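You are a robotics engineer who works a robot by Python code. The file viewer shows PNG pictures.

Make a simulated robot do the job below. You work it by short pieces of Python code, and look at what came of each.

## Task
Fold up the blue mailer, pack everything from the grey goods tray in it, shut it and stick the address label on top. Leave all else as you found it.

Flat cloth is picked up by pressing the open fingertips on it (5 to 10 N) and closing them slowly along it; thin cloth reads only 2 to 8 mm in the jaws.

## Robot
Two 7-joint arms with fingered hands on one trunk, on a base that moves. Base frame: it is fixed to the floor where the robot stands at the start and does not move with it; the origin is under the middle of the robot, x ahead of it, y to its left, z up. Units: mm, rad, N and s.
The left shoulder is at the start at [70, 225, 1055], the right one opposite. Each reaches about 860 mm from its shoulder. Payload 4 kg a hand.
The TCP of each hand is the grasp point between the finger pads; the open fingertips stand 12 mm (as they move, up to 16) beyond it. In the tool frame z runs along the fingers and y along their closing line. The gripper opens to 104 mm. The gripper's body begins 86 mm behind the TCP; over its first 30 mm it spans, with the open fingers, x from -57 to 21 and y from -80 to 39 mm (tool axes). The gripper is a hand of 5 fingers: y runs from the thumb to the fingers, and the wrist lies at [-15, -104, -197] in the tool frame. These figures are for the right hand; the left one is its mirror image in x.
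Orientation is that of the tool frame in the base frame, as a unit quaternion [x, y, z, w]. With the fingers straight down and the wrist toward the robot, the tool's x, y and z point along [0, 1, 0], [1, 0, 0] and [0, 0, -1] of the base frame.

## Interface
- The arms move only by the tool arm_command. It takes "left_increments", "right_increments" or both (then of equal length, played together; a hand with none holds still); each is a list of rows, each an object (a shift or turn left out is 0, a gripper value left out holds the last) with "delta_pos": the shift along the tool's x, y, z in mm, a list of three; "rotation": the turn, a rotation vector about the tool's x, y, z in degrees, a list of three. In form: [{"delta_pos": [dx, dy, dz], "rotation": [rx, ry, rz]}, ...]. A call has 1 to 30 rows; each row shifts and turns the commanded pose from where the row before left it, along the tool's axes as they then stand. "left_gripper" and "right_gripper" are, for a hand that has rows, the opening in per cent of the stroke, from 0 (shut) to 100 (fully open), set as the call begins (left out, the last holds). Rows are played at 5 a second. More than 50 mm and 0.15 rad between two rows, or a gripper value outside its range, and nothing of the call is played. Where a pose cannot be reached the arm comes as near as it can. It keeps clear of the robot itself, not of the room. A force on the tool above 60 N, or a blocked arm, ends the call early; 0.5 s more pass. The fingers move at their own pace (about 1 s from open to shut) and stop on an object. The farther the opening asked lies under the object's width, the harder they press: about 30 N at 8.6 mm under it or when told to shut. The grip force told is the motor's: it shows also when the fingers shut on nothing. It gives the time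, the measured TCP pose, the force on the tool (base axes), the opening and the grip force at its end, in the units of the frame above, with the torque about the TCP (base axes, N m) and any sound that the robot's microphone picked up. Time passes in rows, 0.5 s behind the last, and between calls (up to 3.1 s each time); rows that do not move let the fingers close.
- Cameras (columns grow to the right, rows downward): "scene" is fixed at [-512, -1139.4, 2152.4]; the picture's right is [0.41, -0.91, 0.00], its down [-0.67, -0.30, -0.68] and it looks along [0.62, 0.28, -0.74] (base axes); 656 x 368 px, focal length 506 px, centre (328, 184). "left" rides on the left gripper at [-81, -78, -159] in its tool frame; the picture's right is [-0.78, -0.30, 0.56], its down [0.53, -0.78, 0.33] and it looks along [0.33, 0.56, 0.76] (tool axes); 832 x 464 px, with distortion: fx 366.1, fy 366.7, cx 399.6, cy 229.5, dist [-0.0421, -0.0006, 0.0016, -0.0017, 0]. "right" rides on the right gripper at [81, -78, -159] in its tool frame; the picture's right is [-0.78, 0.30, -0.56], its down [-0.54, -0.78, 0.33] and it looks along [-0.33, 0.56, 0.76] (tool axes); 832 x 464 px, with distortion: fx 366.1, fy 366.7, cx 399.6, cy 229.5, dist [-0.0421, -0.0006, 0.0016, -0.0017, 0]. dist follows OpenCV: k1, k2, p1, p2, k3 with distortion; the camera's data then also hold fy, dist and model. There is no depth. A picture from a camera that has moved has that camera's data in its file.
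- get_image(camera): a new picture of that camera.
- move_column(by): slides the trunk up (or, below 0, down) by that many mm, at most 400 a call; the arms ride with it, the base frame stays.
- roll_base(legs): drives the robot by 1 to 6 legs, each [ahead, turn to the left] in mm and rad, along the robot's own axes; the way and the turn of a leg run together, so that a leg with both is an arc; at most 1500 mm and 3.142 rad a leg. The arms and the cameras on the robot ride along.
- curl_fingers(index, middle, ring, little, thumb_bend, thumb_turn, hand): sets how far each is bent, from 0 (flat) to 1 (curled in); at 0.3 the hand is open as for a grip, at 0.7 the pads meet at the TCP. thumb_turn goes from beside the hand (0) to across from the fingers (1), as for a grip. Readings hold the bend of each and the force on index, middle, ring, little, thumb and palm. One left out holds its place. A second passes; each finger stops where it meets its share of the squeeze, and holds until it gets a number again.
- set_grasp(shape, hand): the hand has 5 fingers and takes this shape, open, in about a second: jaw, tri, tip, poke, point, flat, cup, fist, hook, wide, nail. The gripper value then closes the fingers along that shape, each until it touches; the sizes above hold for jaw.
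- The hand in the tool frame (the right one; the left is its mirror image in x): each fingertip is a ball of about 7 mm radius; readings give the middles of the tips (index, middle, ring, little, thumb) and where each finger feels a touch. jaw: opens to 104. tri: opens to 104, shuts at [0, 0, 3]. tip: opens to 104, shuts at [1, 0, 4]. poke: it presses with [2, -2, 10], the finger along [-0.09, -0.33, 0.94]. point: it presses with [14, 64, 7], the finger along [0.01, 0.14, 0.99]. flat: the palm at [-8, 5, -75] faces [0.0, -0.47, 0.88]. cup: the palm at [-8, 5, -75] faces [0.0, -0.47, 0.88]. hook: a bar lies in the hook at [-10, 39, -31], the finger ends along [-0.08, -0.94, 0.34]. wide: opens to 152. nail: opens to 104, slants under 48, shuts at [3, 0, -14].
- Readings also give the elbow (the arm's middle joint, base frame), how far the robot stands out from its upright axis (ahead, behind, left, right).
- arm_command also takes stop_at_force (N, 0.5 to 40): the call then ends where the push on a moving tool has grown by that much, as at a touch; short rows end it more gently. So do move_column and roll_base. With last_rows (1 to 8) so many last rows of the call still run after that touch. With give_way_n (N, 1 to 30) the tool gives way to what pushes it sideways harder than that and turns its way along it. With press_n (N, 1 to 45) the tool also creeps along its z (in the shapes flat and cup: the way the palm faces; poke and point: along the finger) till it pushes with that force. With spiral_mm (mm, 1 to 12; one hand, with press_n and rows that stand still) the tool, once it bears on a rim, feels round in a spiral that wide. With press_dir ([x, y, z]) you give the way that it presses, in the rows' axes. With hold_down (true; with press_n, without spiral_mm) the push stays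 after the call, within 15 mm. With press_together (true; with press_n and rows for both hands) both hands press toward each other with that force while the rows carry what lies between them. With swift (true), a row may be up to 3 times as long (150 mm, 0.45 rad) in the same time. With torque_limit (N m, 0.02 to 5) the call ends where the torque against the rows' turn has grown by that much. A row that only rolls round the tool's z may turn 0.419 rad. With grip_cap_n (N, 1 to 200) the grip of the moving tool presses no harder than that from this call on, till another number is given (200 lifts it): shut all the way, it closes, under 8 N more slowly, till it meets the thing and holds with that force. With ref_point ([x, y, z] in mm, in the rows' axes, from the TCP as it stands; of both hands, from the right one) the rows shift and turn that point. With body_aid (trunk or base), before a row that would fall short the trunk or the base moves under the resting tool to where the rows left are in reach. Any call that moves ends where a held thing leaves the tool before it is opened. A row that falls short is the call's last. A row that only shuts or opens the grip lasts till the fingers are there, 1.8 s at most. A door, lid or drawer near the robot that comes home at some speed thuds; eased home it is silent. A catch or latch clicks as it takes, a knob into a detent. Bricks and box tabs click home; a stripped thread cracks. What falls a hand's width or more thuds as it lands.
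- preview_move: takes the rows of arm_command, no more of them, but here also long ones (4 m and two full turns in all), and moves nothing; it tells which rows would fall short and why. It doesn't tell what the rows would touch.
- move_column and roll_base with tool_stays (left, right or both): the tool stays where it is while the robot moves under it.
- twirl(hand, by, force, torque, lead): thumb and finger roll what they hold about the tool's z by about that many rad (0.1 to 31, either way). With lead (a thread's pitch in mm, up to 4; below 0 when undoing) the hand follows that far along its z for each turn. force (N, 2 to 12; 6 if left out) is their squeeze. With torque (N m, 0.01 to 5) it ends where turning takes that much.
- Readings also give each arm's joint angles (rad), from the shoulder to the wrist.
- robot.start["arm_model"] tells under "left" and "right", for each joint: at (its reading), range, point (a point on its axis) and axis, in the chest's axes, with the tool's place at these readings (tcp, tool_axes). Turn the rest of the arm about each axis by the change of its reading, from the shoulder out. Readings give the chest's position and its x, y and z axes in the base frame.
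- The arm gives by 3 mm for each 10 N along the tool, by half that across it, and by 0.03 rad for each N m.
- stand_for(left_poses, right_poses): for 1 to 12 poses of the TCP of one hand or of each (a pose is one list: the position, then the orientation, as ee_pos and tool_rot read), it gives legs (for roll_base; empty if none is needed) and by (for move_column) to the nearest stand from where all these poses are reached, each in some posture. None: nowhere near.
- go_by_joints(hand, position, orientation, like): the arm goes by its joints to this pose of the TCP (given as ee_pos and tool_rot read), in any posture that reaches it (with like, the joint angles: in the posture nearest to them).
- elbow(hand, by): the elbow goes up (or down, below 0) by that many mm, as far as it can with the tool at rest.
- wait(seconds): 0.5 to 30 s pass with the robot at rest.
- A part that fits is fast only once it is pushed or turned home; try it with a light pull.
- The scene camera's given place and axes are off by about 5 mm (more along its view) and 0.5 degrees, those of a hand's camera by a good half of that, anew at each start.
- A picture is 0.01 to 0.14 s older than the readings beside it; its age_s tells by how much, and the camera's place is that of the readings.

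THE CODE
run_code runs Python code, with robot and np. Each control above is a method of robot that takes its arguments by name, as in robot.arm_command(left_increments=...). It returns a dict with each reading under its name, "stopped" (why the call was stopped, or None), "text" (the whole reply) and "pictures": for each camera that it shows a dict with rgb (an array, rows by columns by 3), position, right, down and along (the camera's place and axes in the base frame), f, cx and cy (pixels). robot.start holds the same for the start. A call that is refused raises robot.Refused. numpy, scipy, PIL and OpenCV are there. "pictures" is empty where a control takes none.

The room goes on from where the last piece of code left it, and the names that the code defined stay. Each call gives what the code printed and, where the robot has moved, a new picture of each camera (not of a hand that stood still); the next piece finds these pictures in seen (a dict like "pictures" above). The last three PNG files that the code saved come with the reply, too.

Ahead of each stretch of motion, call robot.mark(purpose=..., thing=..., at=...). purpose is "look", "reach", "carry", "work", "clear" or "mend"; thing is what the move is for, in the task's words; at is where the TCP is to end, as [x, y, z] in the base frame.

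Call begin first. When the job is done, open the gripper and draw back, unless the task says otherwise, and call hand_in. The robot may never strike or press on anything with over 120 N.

Request:
begin()

```text
The code runs in /workdir/runs/start0.
time: 0.0
left_ee_pos: [459.7, 235.3, 1004.6]
left_tool_rot: [0.707, 0.707, 0.0, 0.0]
left_ft_force: [0.4, -0.4, 0.1]
left_wrist_torque: [0.0, 0.0, 0.01]
left_width: 104.0
left_finger_force: 0.0
left_shape: jaw
left_bend: [0.3, 0.3, 0.3, 0.3, 0.3, 0.97]
left_finger forces: [0.1, 0.0, 0.0, 0.0, 0.1, 0.1]
left_fingertips: [[-5.6, 58.9, 2.4], [10.6, 59.4, 4.4], [28.5, 60.1, 0.1], [43.0, 57.7, -19.0], [-0.3, -59.5, 2.0]]
left_joint angles: [1.208, 0.866, -0.552, 2.22, 1.155, -2.011, 0.941]
left_elbow: [286.7, 470.2, 992.1]
right_ee_pos: [471.6, -191.4, 1021.7]
right_tool_rot: [0.707, 0.707, 0.0, 0.0]
right_ft_force: [0.1, -0.1, 0.2]
right_wrist_torque: [0.03, -0.02, -0.02]
right_width: 103.2
right_finger_force: 0.2
right_shape: jaw
right_bend: [0.3, 0.3, 0.3, 0.3, 0.3, 0.97]
right_finger forces: [0.0, 0.0, 0.0, 0.1, 0.1, 0.0]
right_fingertips: [[6.4, 58.3, 3.2], [-11.0, 58.7, 4.0], [-28.5, 59.5, 0.3], [-42.8, 56.7, -18.8], [-0.7, -59.1, 1.6]]
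right_joint angles: [1.613, 0.887, -1.018, 2.149, 1.29, -1.819, 1.124]
right_elbow: [289.0, -468.5, 1075.1]
trunk travel left (down, up): [-550.0, 390.0]
robot x, y, heading: [0.2, 1.1, 0.003]
stands out: [548.0, 270.0, 549.0, 545.0]
chest position: [-0.2, 0.9, 1055.1]
chest axes: [[1.0, 0.0, -0.0002], [0.0, 1.0, 0.0], [0.0002, 0.0, 1.0]]
at 0 s; pictures: scene, right, left
```

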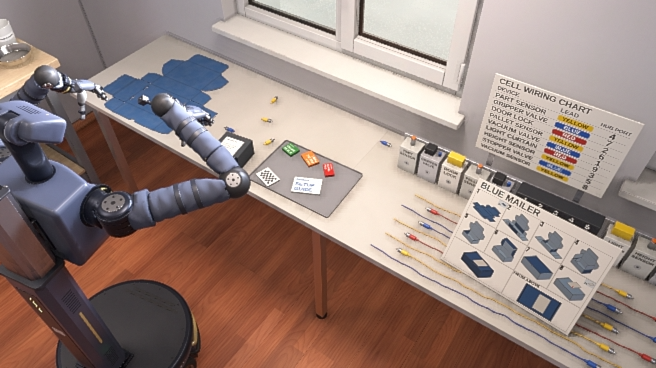

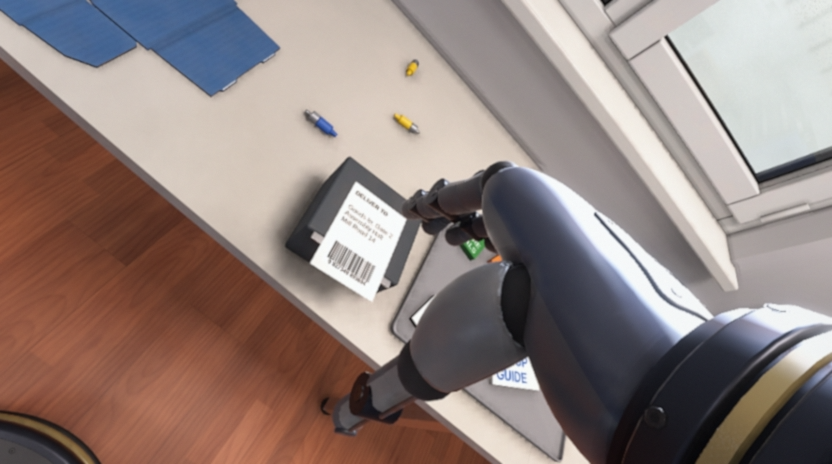

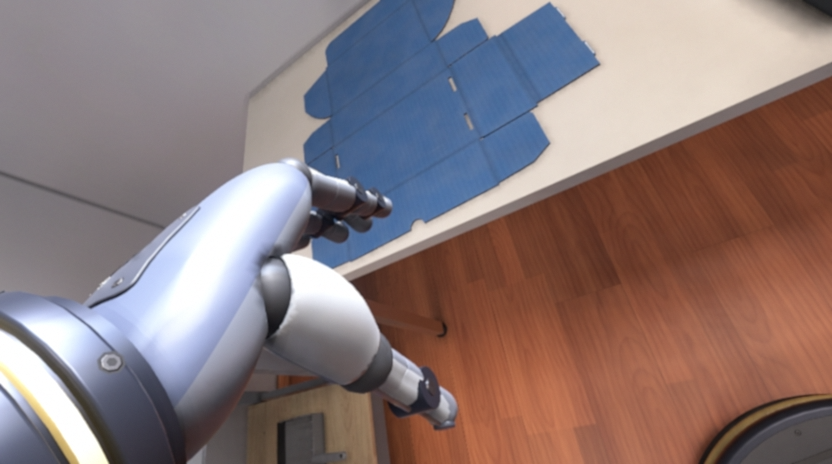

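```python
import numpy as np, cv2, os
from PIL import Image
print(robot.start.keys())
P=robot.start['pictures']
for k,v in P.items():
    print(k,{a:(b if a!='rgb' else b.shape) for a,b in v.items()})
print(robot.start['arm_model'])
def crop(img,x0,y0,x1,y1,s,name):
    im=Image.fromarray(img[y0:y1,x0:x1]).resize((int((x1-x0)*s),int((y1-y0)*s)),Image.LANCZOS); im.save(name)
sc=P['scene']['rgb']
crop(sc,430,170,630,345,6,'card.png')
crop(sc,70,30,270,170,6,'box.png')
crop(sc,200,110,380,230,6,'tray.png')
print(os.getcwd())
```

```text
dict_keys(['stopped', 'text', 'time', 'left_ee_pos', 'left_tool_rot', 'left_ft_force', 'left_wrist_torque', 'left_width', 'left_finger_force', 'left_shape', 'left_bend', 'left_finger forces', 'left_fingertips', 'left_joint angles', 'left_elbow', 'right_ee_pos', 'right_tool_rot', 'right_ft_force', 'right_wrist_torque', 'right_width', 'right_finger_force', 'right_shape', 'right_bend', 'right_finger forces', 'right_fingertips', 'right_joint angles', 'right_elbow', 'trunk travel left (down, up)', 'robot x, y, heading', 'stands out', 'chest position', 'chest axes', 'pictures', 'arm_model'])
scene {'position': array([ -512. , -1139.4,  2152.4]), 'right': array([ 0.4057, -0.914 ,  0.    ]), 'down': array([-0.6719, -0.2982, -0.6779]), 'along': array([ 0.6196,  0.275 , -0.7351]), 'f': 505.5, 'cx': 328.0, 'cy': 184.0, 'age_s': 0.07, 'rgb': (368, 656, 3)}
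right {'position': array([ 394.6, -110.1, 1182.8]), 'right': array([ 0.295 , -0.7763,  0.5572]), 'down': array([-0.7787, -0.5332, -0.3306]), 'along': array([ 0.5537, -0.3364, -0.7618]), 'f': 366.1, 'cx': 399.6, 'cy': 229.5, 'fy': 366.7, 'dist': array([-0.0421, -0.0006,  0.0016, -0.0017,  0.    ]), 'model': 'radial', 'age_s': 0.025, 'rgb': (464, 832, 3)}
left {'position': array([ 380.4,  155. , 1162. ]), 'right': array([-0.2958, -0.7755, -0.5577]), 'down': array([-0.7772,  0.535 , -0.3315]), 'along': array([ 0.5554,  0.3354, -0.761 ]), 'f': 366.1, 'cx': 399.6, 'cy': 229.5, 'fy': 366.7, 'dist': array([-0.0421, -0.0006,  0.0016, -0.0017,  0.    ]), 'model': 'radial', 'age_s': 0.052, 'rgb': (464, 832, 3)}
{'left': {'at': [1.20847, 0.86499, -0.55152, 2.22058, 1.15454, -2.0101, 0.94021], 'range': [[-1.15192, 2.96706], [-0.40143, 2.56563], [-2.56563, 2.56563], [0.03491, 2.51327], [-2.86234, 2.86234], [-2.00713, 2.00713], [-3.00197, 3.00197]], 'point': [[69.8, 155.0, 0.1], [69.8, 225.0, 0.1], [129.9, 300.3, -22.7], [283.5, 469.3, -62.6], [318.2, 404.8, 7.2], [354.1, 250.7, 146.5], [387.2, 250.7, 102.5]], 'axis': [[0.0, -1.0, 0.0], [0.3543, 0.0, 0.9351], [-0.6066, -0.7611, 0.2298], [0.4206, -0.5525, -0.7196], [-0.1702, 0.731, -0.6608], [-0.645, -0.5896, -0.4862], [-0.6019, 0.0, 0.7986]], 'slides': [False, False, False, False, False, False, False], 'tcp': [458.5, 235.7, -50.8], 'tool_axes': [[0.0001, 1.0, 0.0001], [1.0, -0.0001, 0.0001], [0.0001, 0.0001, -1.0]]}, 'right': {'at': [1.61303, 0.88628, -1.0184, 2.14815, 1.28927, -1.81828, 1.12329], 'range': [[-1.15192, 2.96706], [-0.40143, 2.56563], [-2.56563, 2.56563], [0.03491, 2.51327], [-2.86234, 2.86234], [-2.00713, 2.00713], [-3.00197, 3.00197]], 'point': [[69.8, -155.0, 0.1], [69.8, -225.0, 0.1], [132.4, -301.7, 2.7], [291.0, -469.9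, 20.0], [327.3, -390.3, 70.9], [367.0, -206.1, 165.4], [400.1, -206.2, 121.4]], 'axis': [[0.0, -1.0, 0.0], [0.0424, 0.0, -0.9991], [0.6317, -0.7747, 0.0268], [-0.4423, -0.3318, 0.8332], [0.1887, 0.8738, 0.4481], [0.7194, -0.4336, 0.5426], [0.6018, -0.0008, -0.7986]], 'slides': [False, False, False, False, False, False, False], 'tcp': [471.5, -191.3, -31.9], 'tool_axes': [[0.0013, 1.0, 0.0], [1.0, -0.0013, 0.0], [0.0, 0.0, -1.0]]}}
/workdir/runs/start0
at 0 s; pictures: card.png, box.png, tray.png
```

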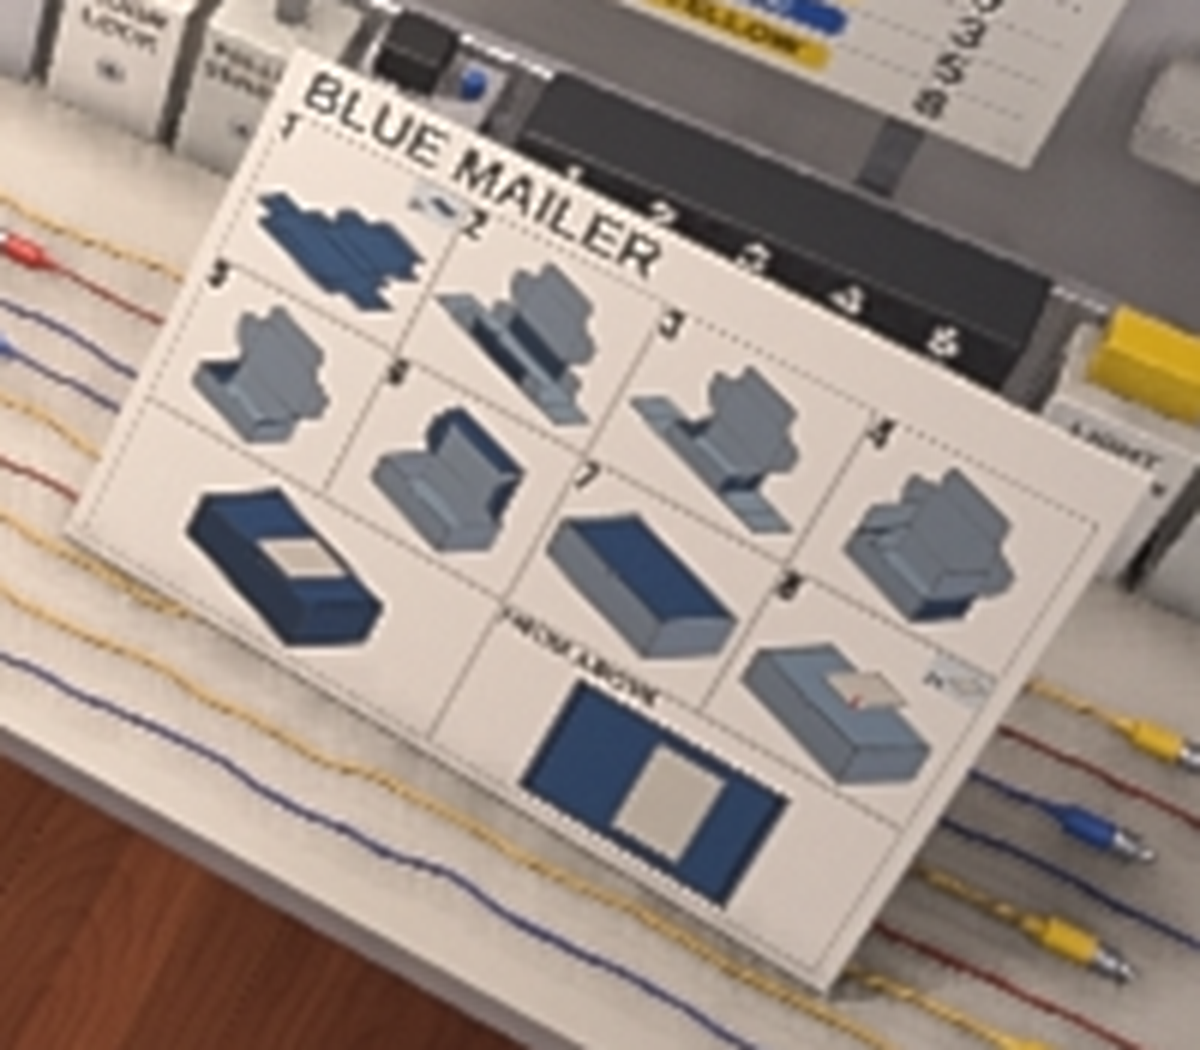

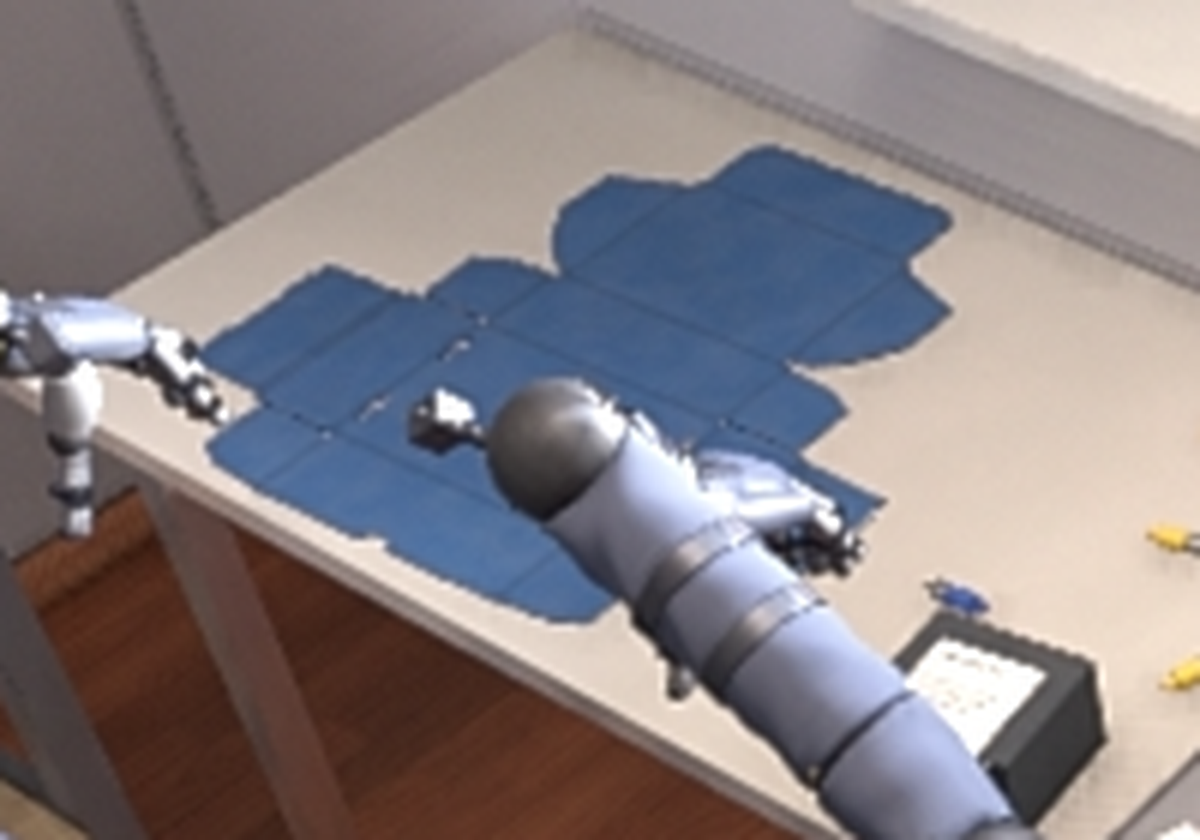

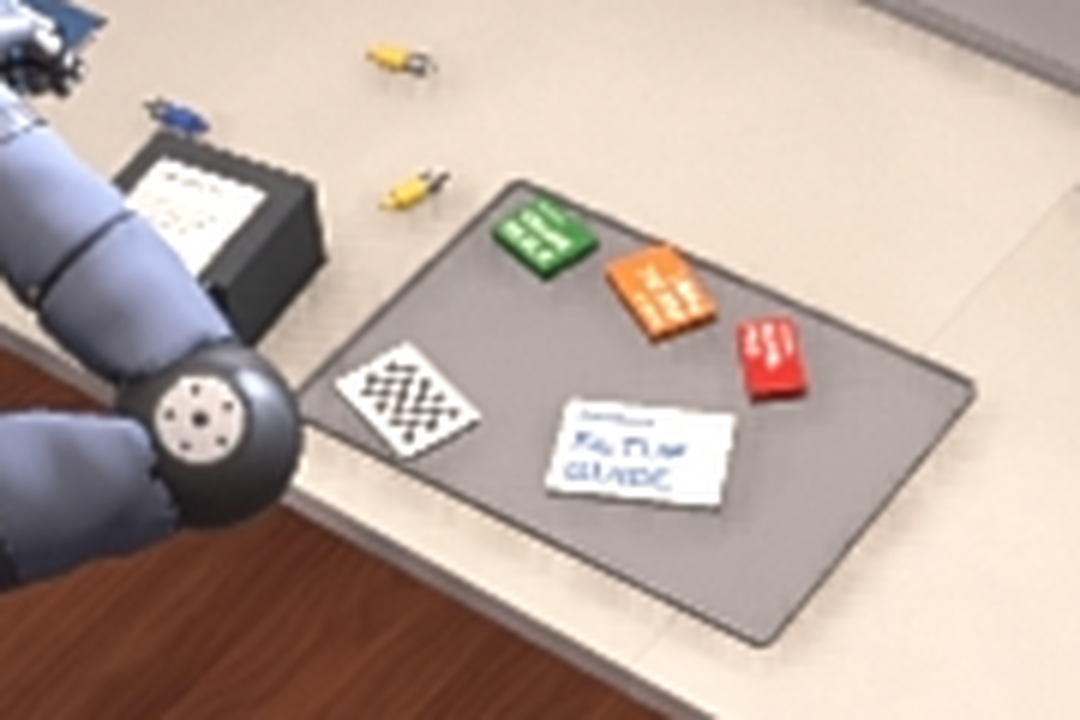

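```python
from scipy.spatial.transform import Rotation as Rot
def ray(c,u,v):
    if 'dist' in c:
        K=np.array([[c['f'],0,c['cx']],[0,c.get('fy',c['f']),c['cy']],[0,0,1]])
        p=cv2.undistortPoints(np.array([[[u,v]]],float),K,np.array(c['dist']))[0,0]
    else: p=[(u-c['cx'])/c['f'],(v-c['cy'])/c['f']]
    d=p[0]*np.array(c['right'])+p[1]*np.array(c['down'])+np.array(c['along'])
    return np.array(c['position'],float),d/np.linalg.norm(d)
def onz(c,u,v,z):
    o,d=ray(c,u,v); return o+d*(z-o[2])/d[2]
def proj(c,X):
    X=np.atleast_2d(np.array(X,float))-c['position']
    x=X@c['right'];y=X@c['down'];z=X@c['along']
    z=np.where(z>1e-3,z,1e-3)
    x=x/z;y=y/z
    if 'dist' in c:
        k1,k2,p1,p2,k3=c['dist'];r2=x*x+y*y
        r2c=np.minimum(r2,4)
        f=1+k1*r2c+k2*r2c*r2c
        x,y=x*f+2*p1*x*y+p2*(r2+2*x*x), y*f+p1*(r2+2*y*y)+2*p2*x*y
    return np.stack([x*c['f']+c['cx'],y*c.get('fy',c['f'])+c['cy']],1)
def tri(obs):
    A=np.zeros((3,3));b=np.zeros(3)
    for c,u,v in obs:
        o,d=ray(c,u,v);M=np.eye(3)-np.outer(d,d);A+=M;b+=M@o
    X=np.linalg.solve(A,b)
    return X,[np.linalg.norm(np.cross(X-ray(c,u,v)[0],ray(c,u,v)[1])) for c,u,v in obs]
def ortho(c,x0,x1,y0,y1,z,s=2,name=None,grid=50):
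    # picture: up=+x, left=+y
    H=int((x1-x0)*s);W=int((y1-y0)*s)
    xs=x1-(np.arange(H)+.5)/s; ys=y1-(np.arange(W)+.5)/s
    X=np.stack([np.repeat(xs,W),np.tile(ys,H),np.full(H*W,z)],1)
    uv=proj(c,X).astype(np.float32).reshape(H,W,2)
    im=cv2.remap(c['rgb'],uv[...,0],uv[...,1],cv2.INTER_CUBIC)
    if grid:
        for x in np.arange(np.ceil(x0/grid)*grid,x1,grid):
            r=int((x1-x)*s); cv2.line(im,(0,r),(12,r),(255,0,0),1); cv2.putText(im,str(int(x)),(14,r+4),0,0.4,(255,0,0),1)
            for y in np.arange(np.ceil(y0/grid)*grid,y1,grid):
                q=int((y1-y)*s); cv2.drawMarker(im,(q,r),(255,0,0),cv2.MARKER_CROSS,5,1)
        for y in np.arange(np.ceil(y0/grid)*grid,y1,grid):
            q=int((y1-y)*s); cv2.putText(im,str(int(y)),(q-12,12),0,0.4,(255,0,0),1)
    if name: Image.fromarray(im).save(name)
    return im
def avg(cam,n=6):
    L=[robot.get_image(camera=cam)['pictures'][cam] for i in range(n)]
    c=dict(L[-1]); c['rgb']=np.mean([l['rgb'] for l in L],0).round().astype(np.uint8); return c
S0=avg('scene');L0=avg('left');R0=avg('right')
print(tri([(L0,600,64),(R0,213,96)]))
print(tri([(L0,549,3),(R0,280,48)]))
print(tri([(L0,549,143),(R0,97,67)]))
print(tri([(L0,549,3),(R0,280,48),(S0,217.5,113.5)]))
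print(tri([(R0,405,123),(S0,268.5,141.5)]))
print(tri([(R0,412,68),(S0,266,120)]))
crop(L0['rgb'],280,0,640,290,3.5,'l.png')
crop(R0['rgb'],0,0,460,320,3,'r.png')
```

```text
(array([699.75538381,   6.50165416, 771.00860924]), [np.float64(0.8607478535767205), np.float64(0.8607478535767045)])
(array([841.90781893, -10.24687265, 771.0643919 ]), [np.float64(0.25785380040168443), np.float64(0.25785380040177674)])
(array([643.36510398, 106.90738803, 773.97886414]), [np.float64(0.24181145778375343), np.float64(0.2418114577836897)])
(array([850.46209672, -12.15491554, 760.82362018]), [np.float64(2.610031624884517), np.float64(4.519730049553921), np.float64(4.819211262495846)])
(array([ 881.37129084, -246.1025297 ,  715.88556308]), [np.float64(46.7929830753329), np.float64(46.79298307533282)])
(array([ 933.24783116, -203.00738669,  779.30228176]), [np.float64(45.51065166345794), np.float64(45.51065166345809)])
at 0 s; pictures: l.png, r.png
```

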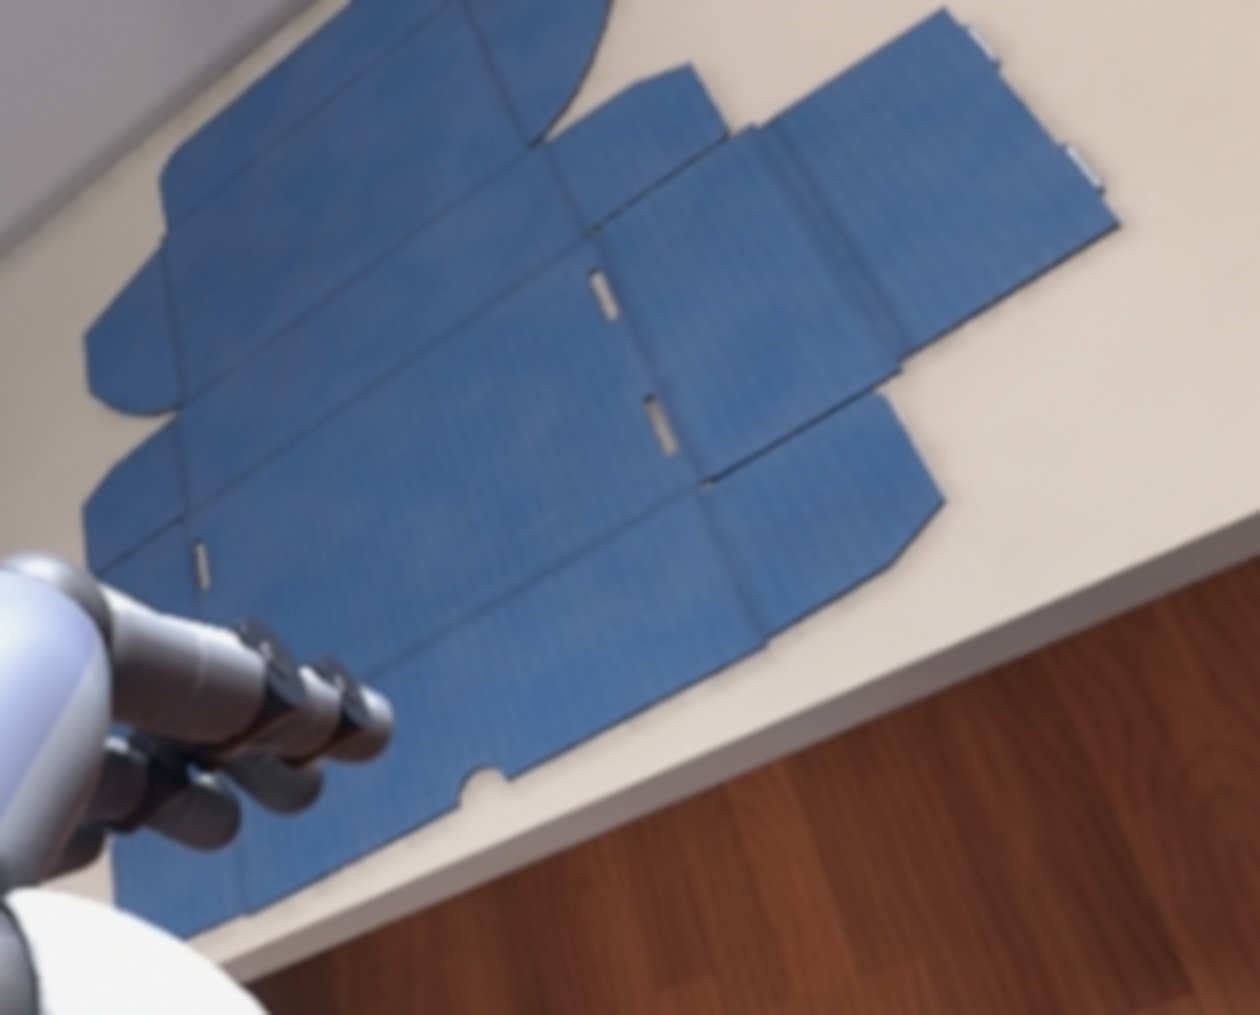

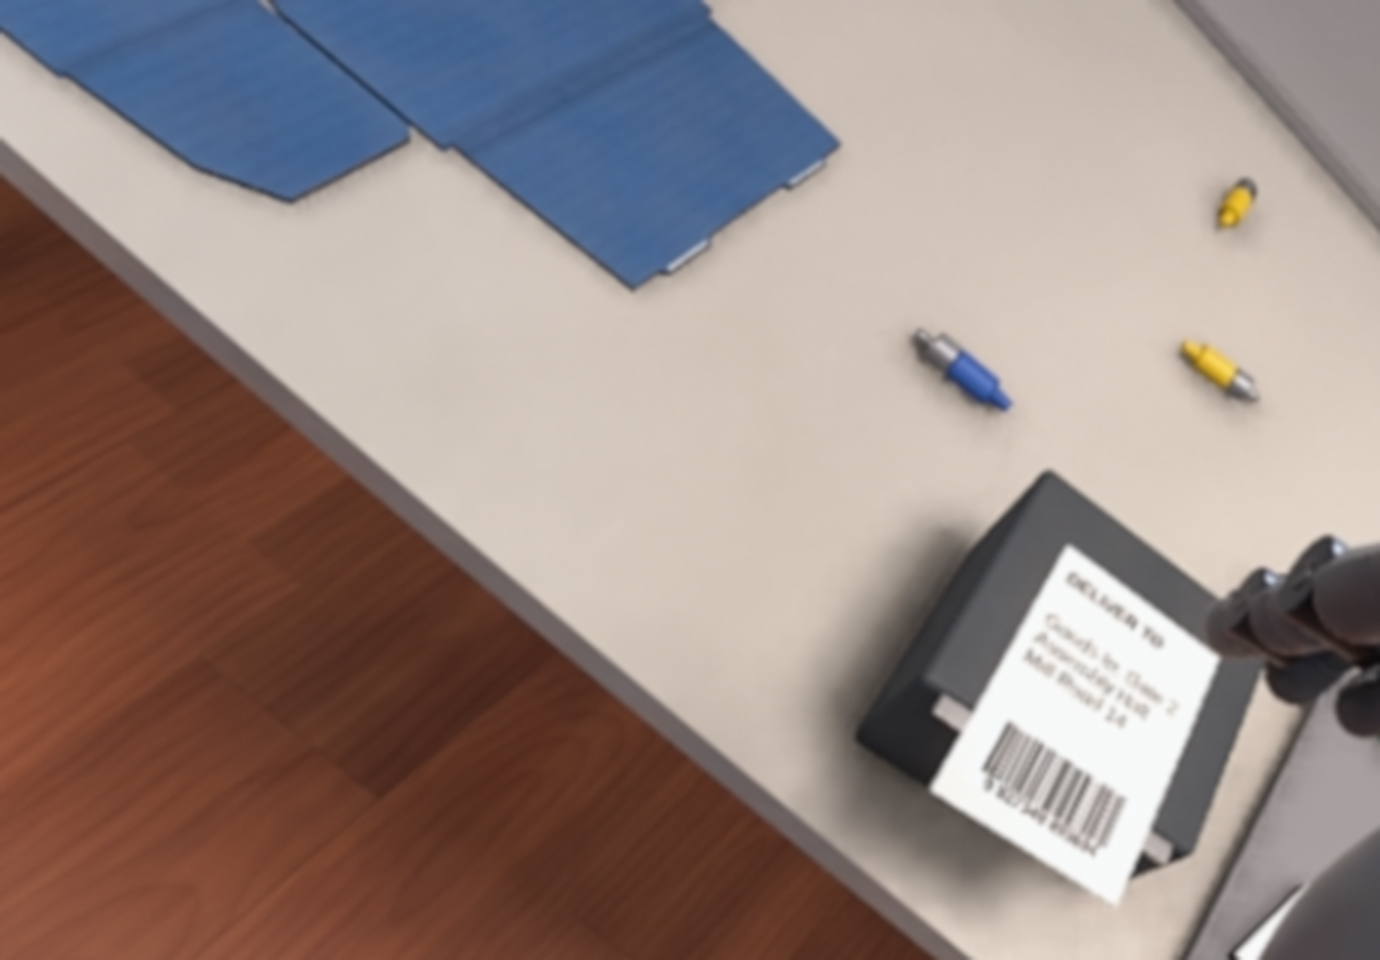

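```python
ortho(L0,540,1150,-60,680,771,1.7,'ol.png')
ortho(S0,500,1250,-900,750,770,0.9,'os.png')
ortho(R0,500,1100,-600,250,771,1.5,'or.png');
```

```text
at 0 s; pictures: ol.png, os.png, or.png
```

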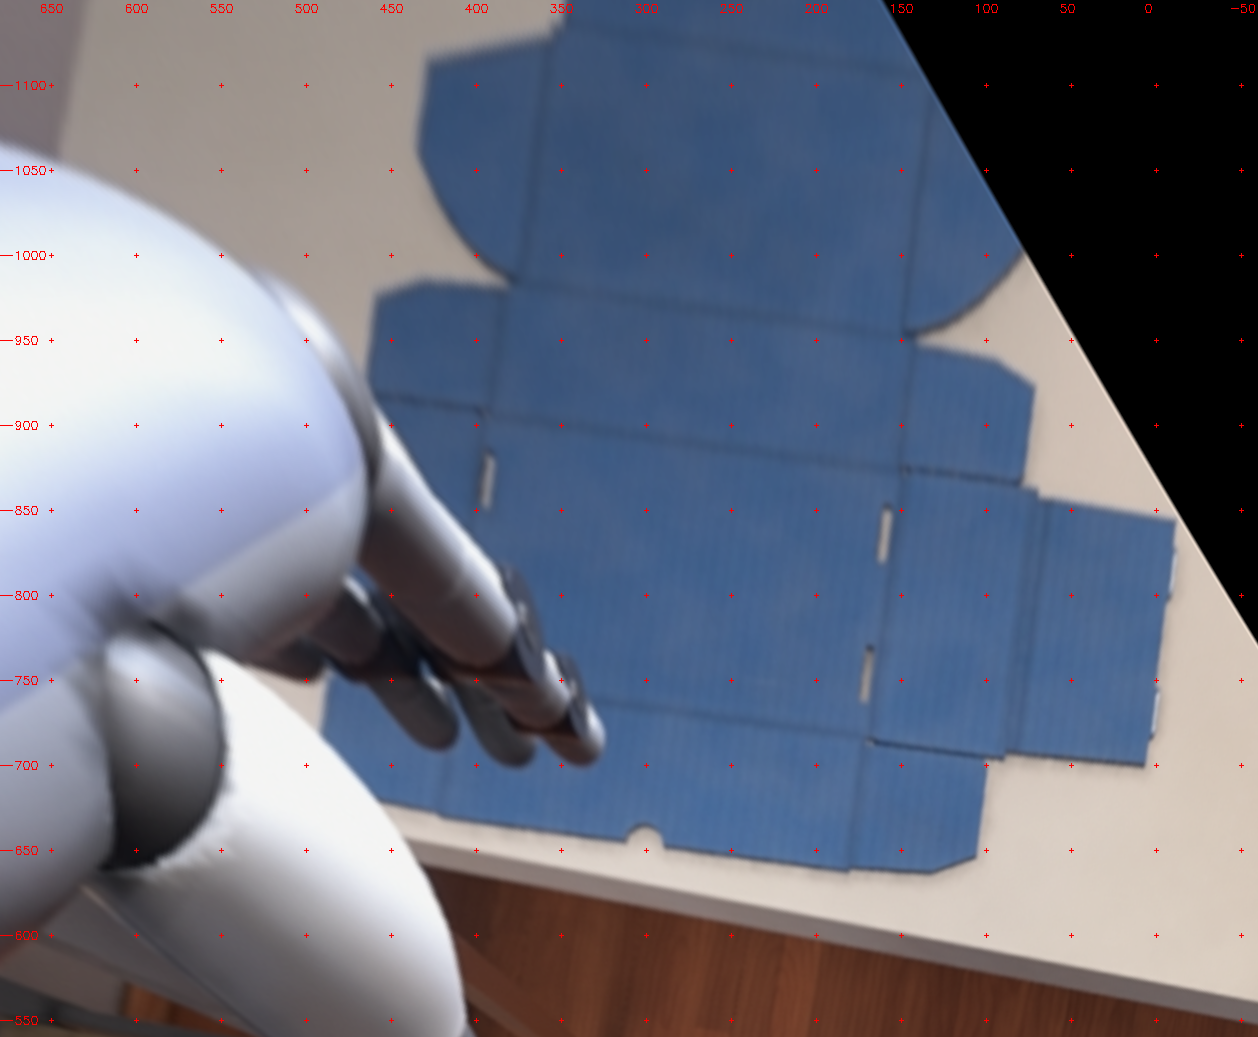

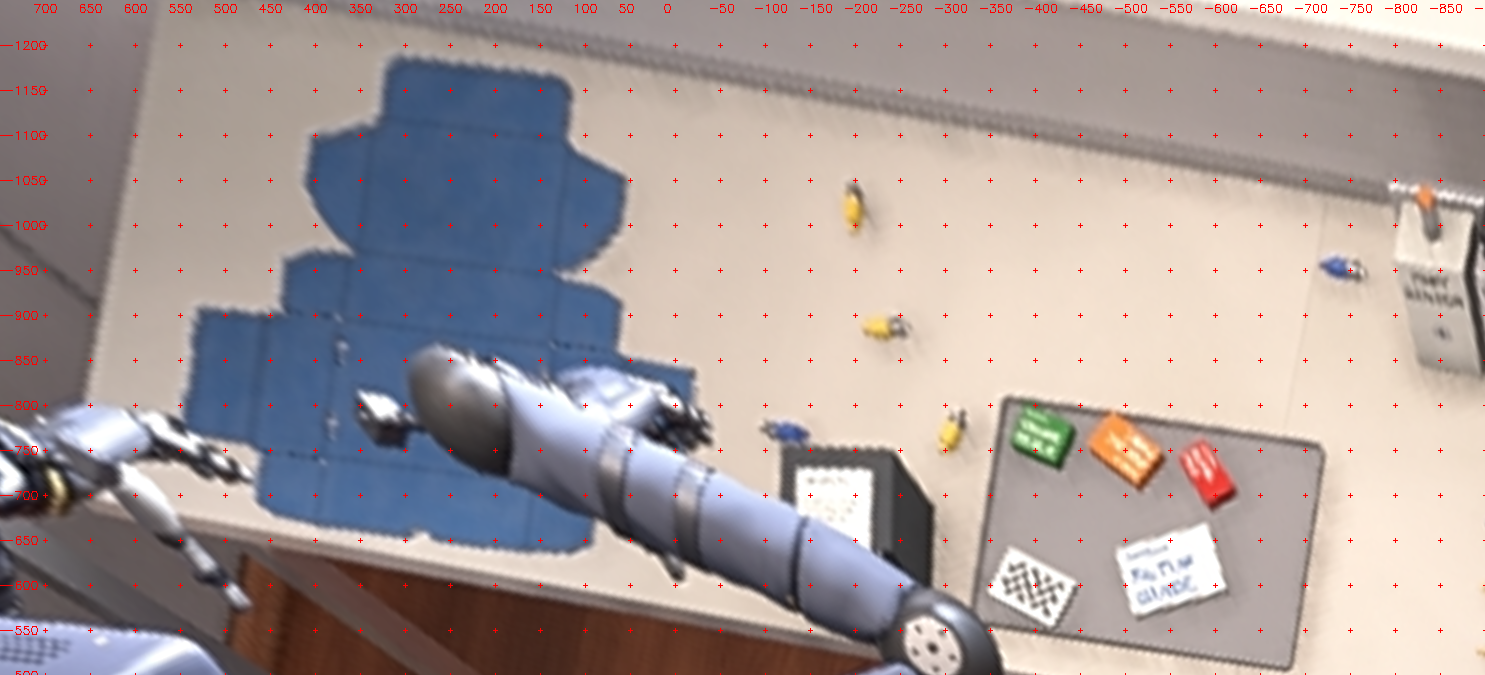

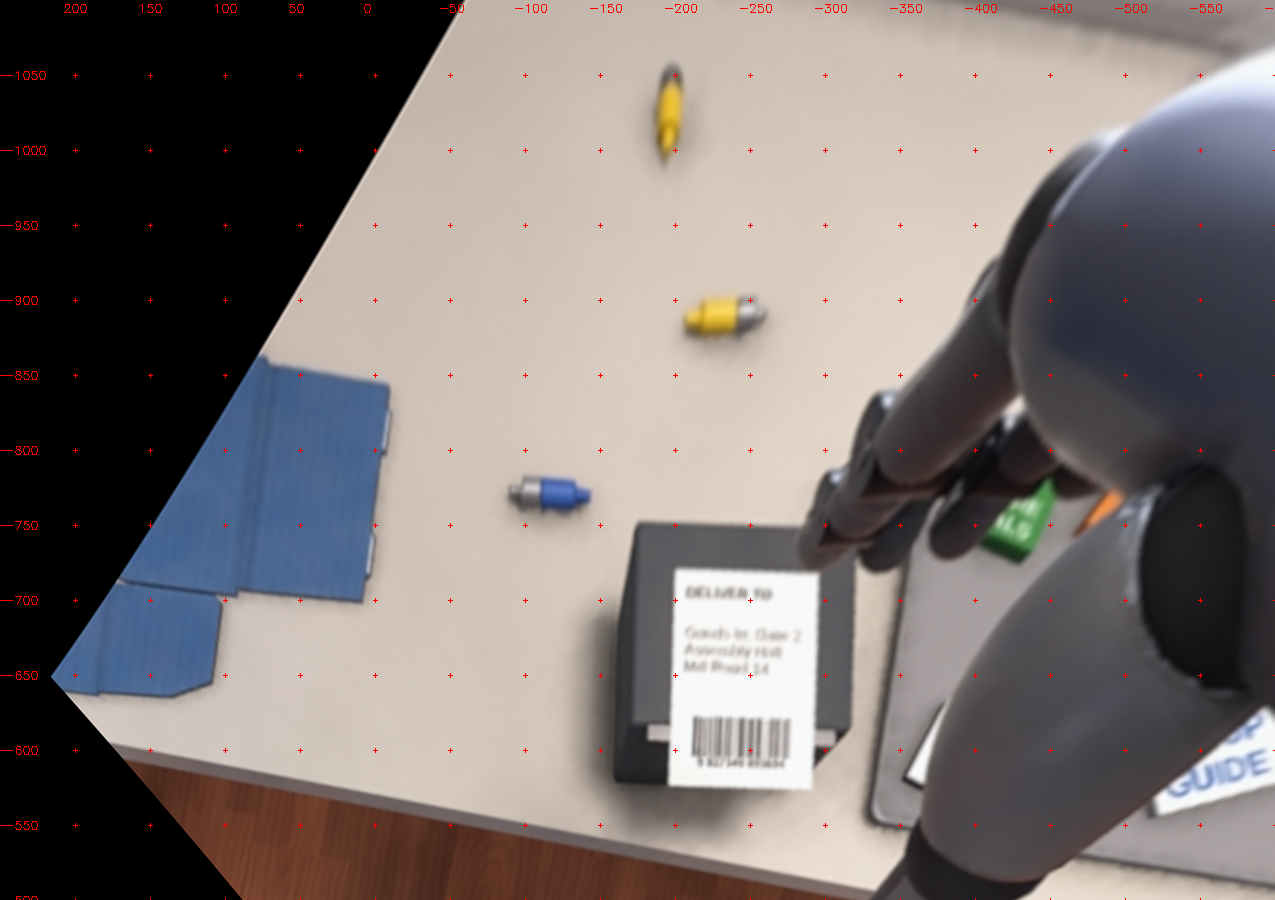

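```python
def frame(cx,cy,yaw,z=770.):
    T=np.eye(4);c,s=np.cos(yaw),np.sin(yaw)
    # box frame: X to the right (u), Y to the back (v), Z up
    T[:3,0]=[s,-c,0];T[:3,1]=[c,s,0];T[:3,3]=[cx,cy,z];return T
B=frame(810,280,np.radians(-7.2))
def W(p,T=None):
    T=B if T is None else T
    return np.array(p,float)@T[:3,:3].T+T[:3,3]
def Bi(p,T=None):
    T=B if T is None else T
    return (np.array(p,float)-T[:3,3])@T[:3,:3]
def bortho(c,u0,u1,v0,v1,z,s=2,name=None,grid=20,T=None,lab=40):
    H=int((v1-v0)*s);Wd=int((u1-u0)*s)
    vs=v1-(np.arange(H)+.5)/s; us=u0+(np.arange(Wd)+.5)/s
    X=np.stack([np.tile(us,H),np.repeat(vs,Wd),np.full(H*Wd,z)],1)
    uv=proj(c,W(X,T)).astype(np.float32).reshape(H,Wd,2)
    im=cv2.remap(c['rgb'],uv[...,0],uv[...,1],cv2.INTER_CUBIC)
    if grid:
        for v in np.arange(np.ceil(v0/grid)*grid,v1,grid):
            r=int((v1-v)*s)
            if v%lab==0: cv2.putText(im,str(int(v)),(2,r+4),0,0.4,(255,0,0),1)
            for u in np.arange(np.ceil(u0/grid)*grid,u1,grid):
                q=int((u-u0)*s); cv2.circle(im,(q,r),1,(255,255,0) if (u%100==0 or v%100==0) else (255,0,0),-1)
        for u in np.arange(np.ceil(u0/lab)*lab,u1,lab):
            q=int((u-u0)*s); cv2.putText(im,str(int(u)),(q-12,12),0,0.4,(255,0,0),1)
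    if name: Image.fromarray(im).save(name)
    return im
bortho(L0,-220,310,-190,410,1,2.2,'ol.png')
S0=avg('scene',20)
src=np.float32([[430+297/6,170+45/6],[430+1185/6,170+482/6],[430+825/6,170+997/6],[430+65/6,170+535/6]])-0.5
dst=np.float32([[0,0],[1400,0],[1400,1100],[0,1100]])
im=cv2.warpPerspective(S0['rgb'],cv2.getPerspectiveTransform(src,dst),(1400,1100),flags=cv2.INTER_LANCZOS4)
Image.fromarray(im).save('card.png')
bortho(S0,-330,330,-190,420,-8,1.8,'os.png');
```

```text
at 0 s; pictures: ol.png, card.png, os.png
```

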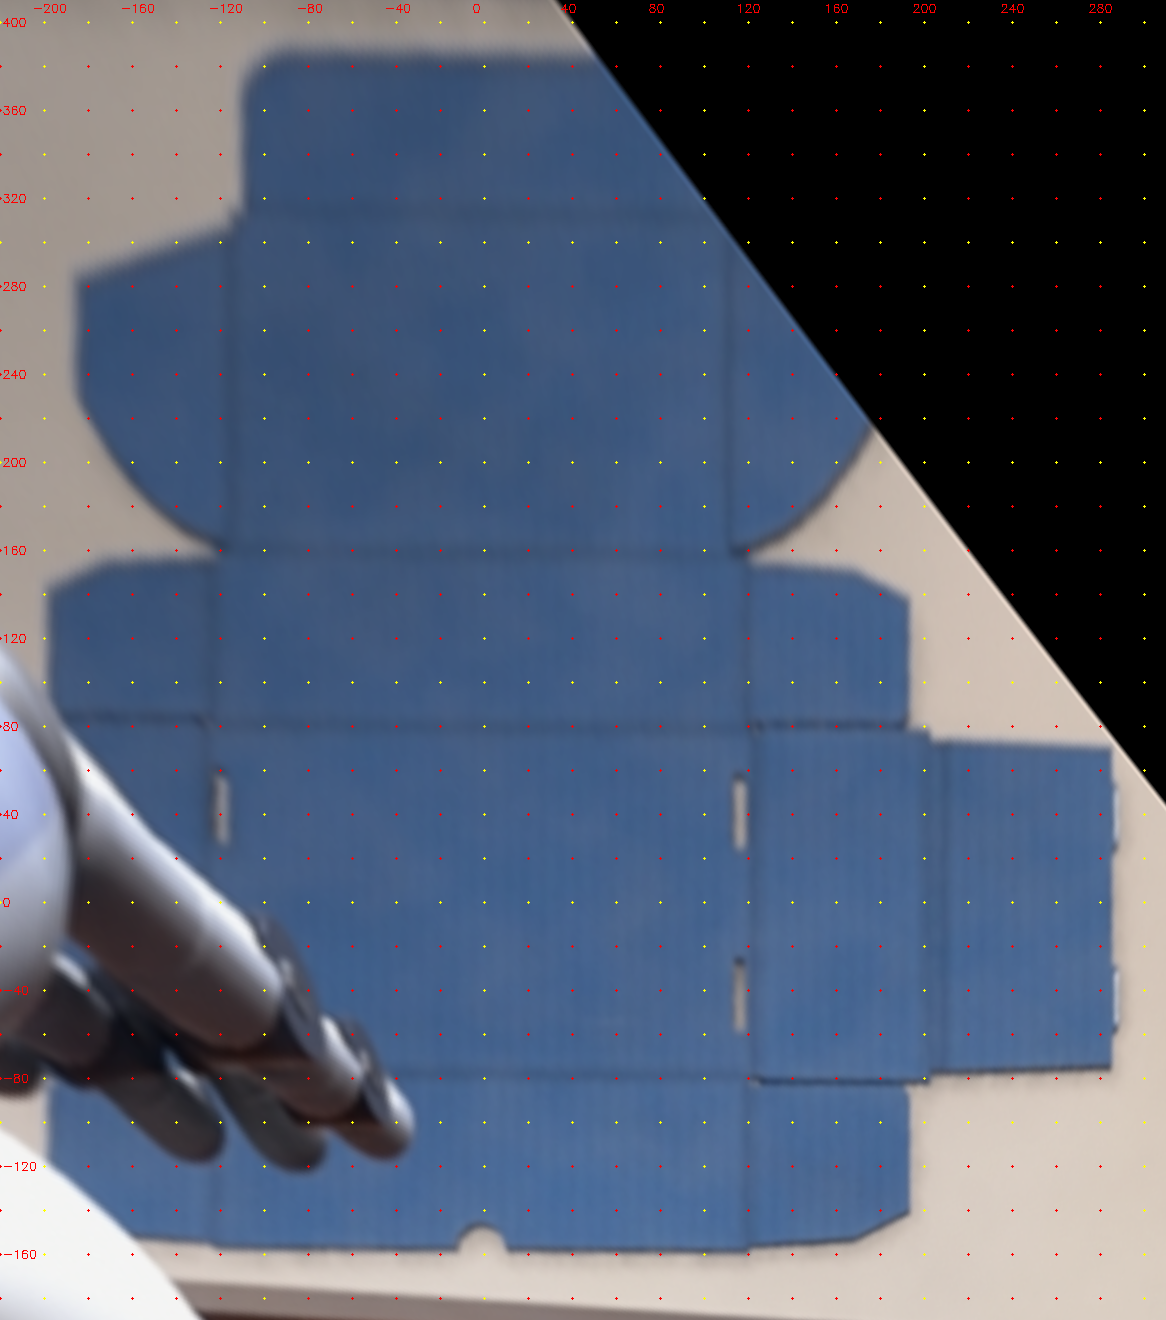

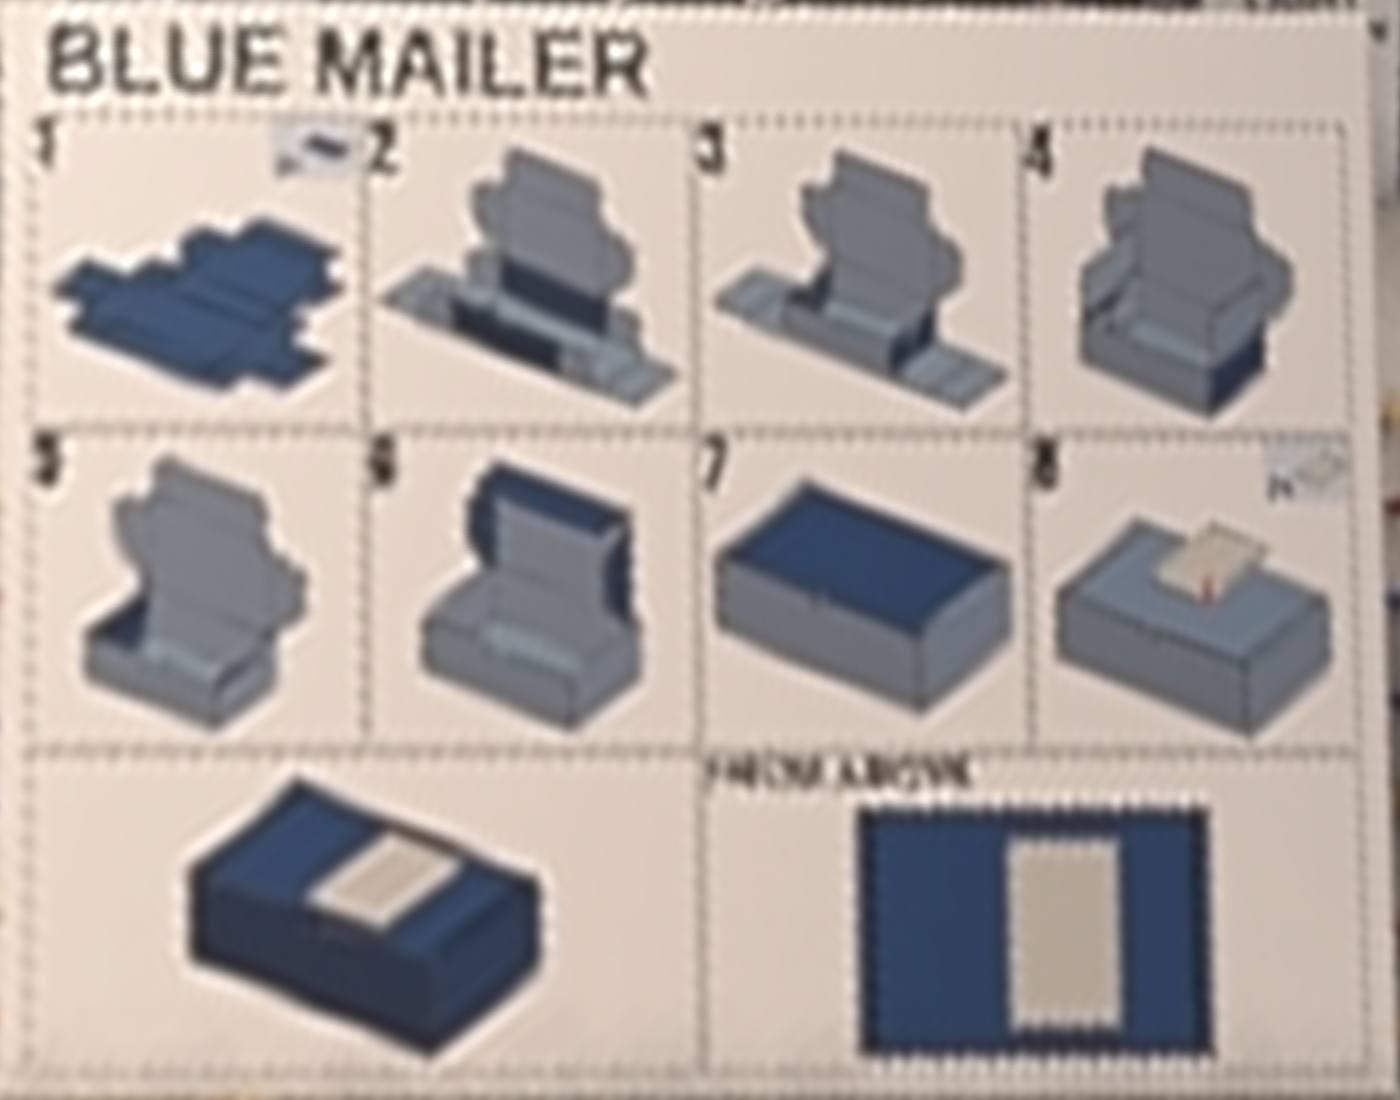

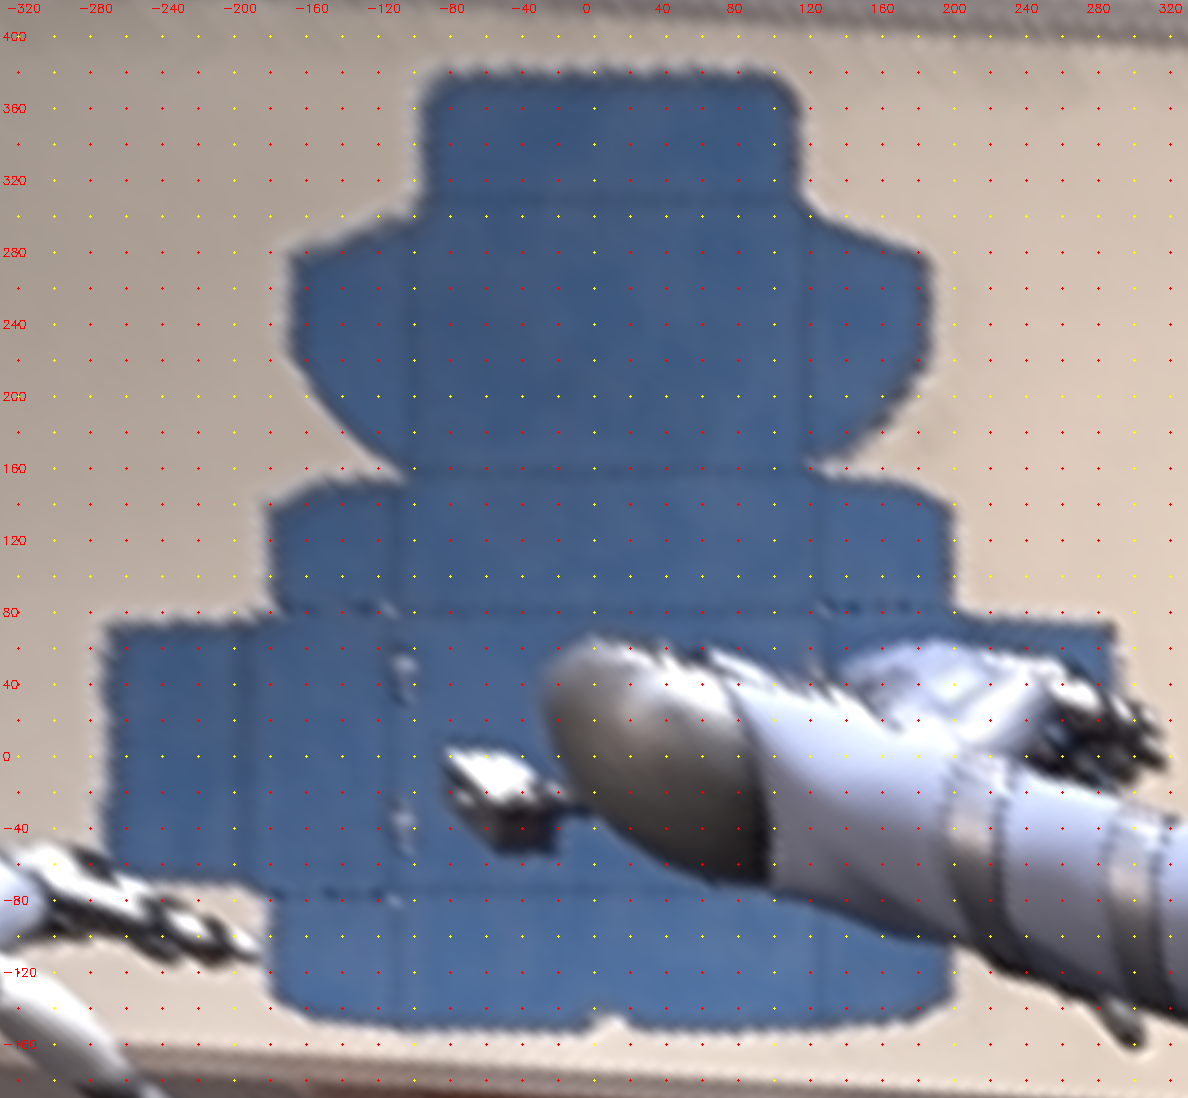

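```python
crop(S0['rgb'],0,0,220,240,5,'a.png')
ortho(S0,-500,1400,-900,1700,0,0.5,'b.png',grid=200)
ortho(L0,-300,1400,-300,1700,0,0.6,'c.png',grid=200);
for z in (700,750,800,850,900):
    print(z,onz(S0,58,57,z).round(),onz(S0,0,78,z).round(),onz(L0,247,403,z).round(),onz(L0,370,392,z).round())
```

```text
700 [ 958. 1016.  700.] [ 706. 1140.  700.] [588. 775. 700.] [505. 496. 700.]
750 [908. 942. 750.] [ 664. 1062.  750.] [566. 708. 750.] [491. 459. 750.]
800 [857. 867. 800.] [622. 983. 800.] [543. 641. 800.] [478. 422. 800.]
850 [806. 793. 850.] [580. 905. 850.] [521. 574. 850.] [465. 385. 850.]
900 [756. 719. 900.] [538. 826. 900.] [498. 507. 900.] [451. 348. 900.]
at 0 s; pictures: a.png, b.png, c.png
```

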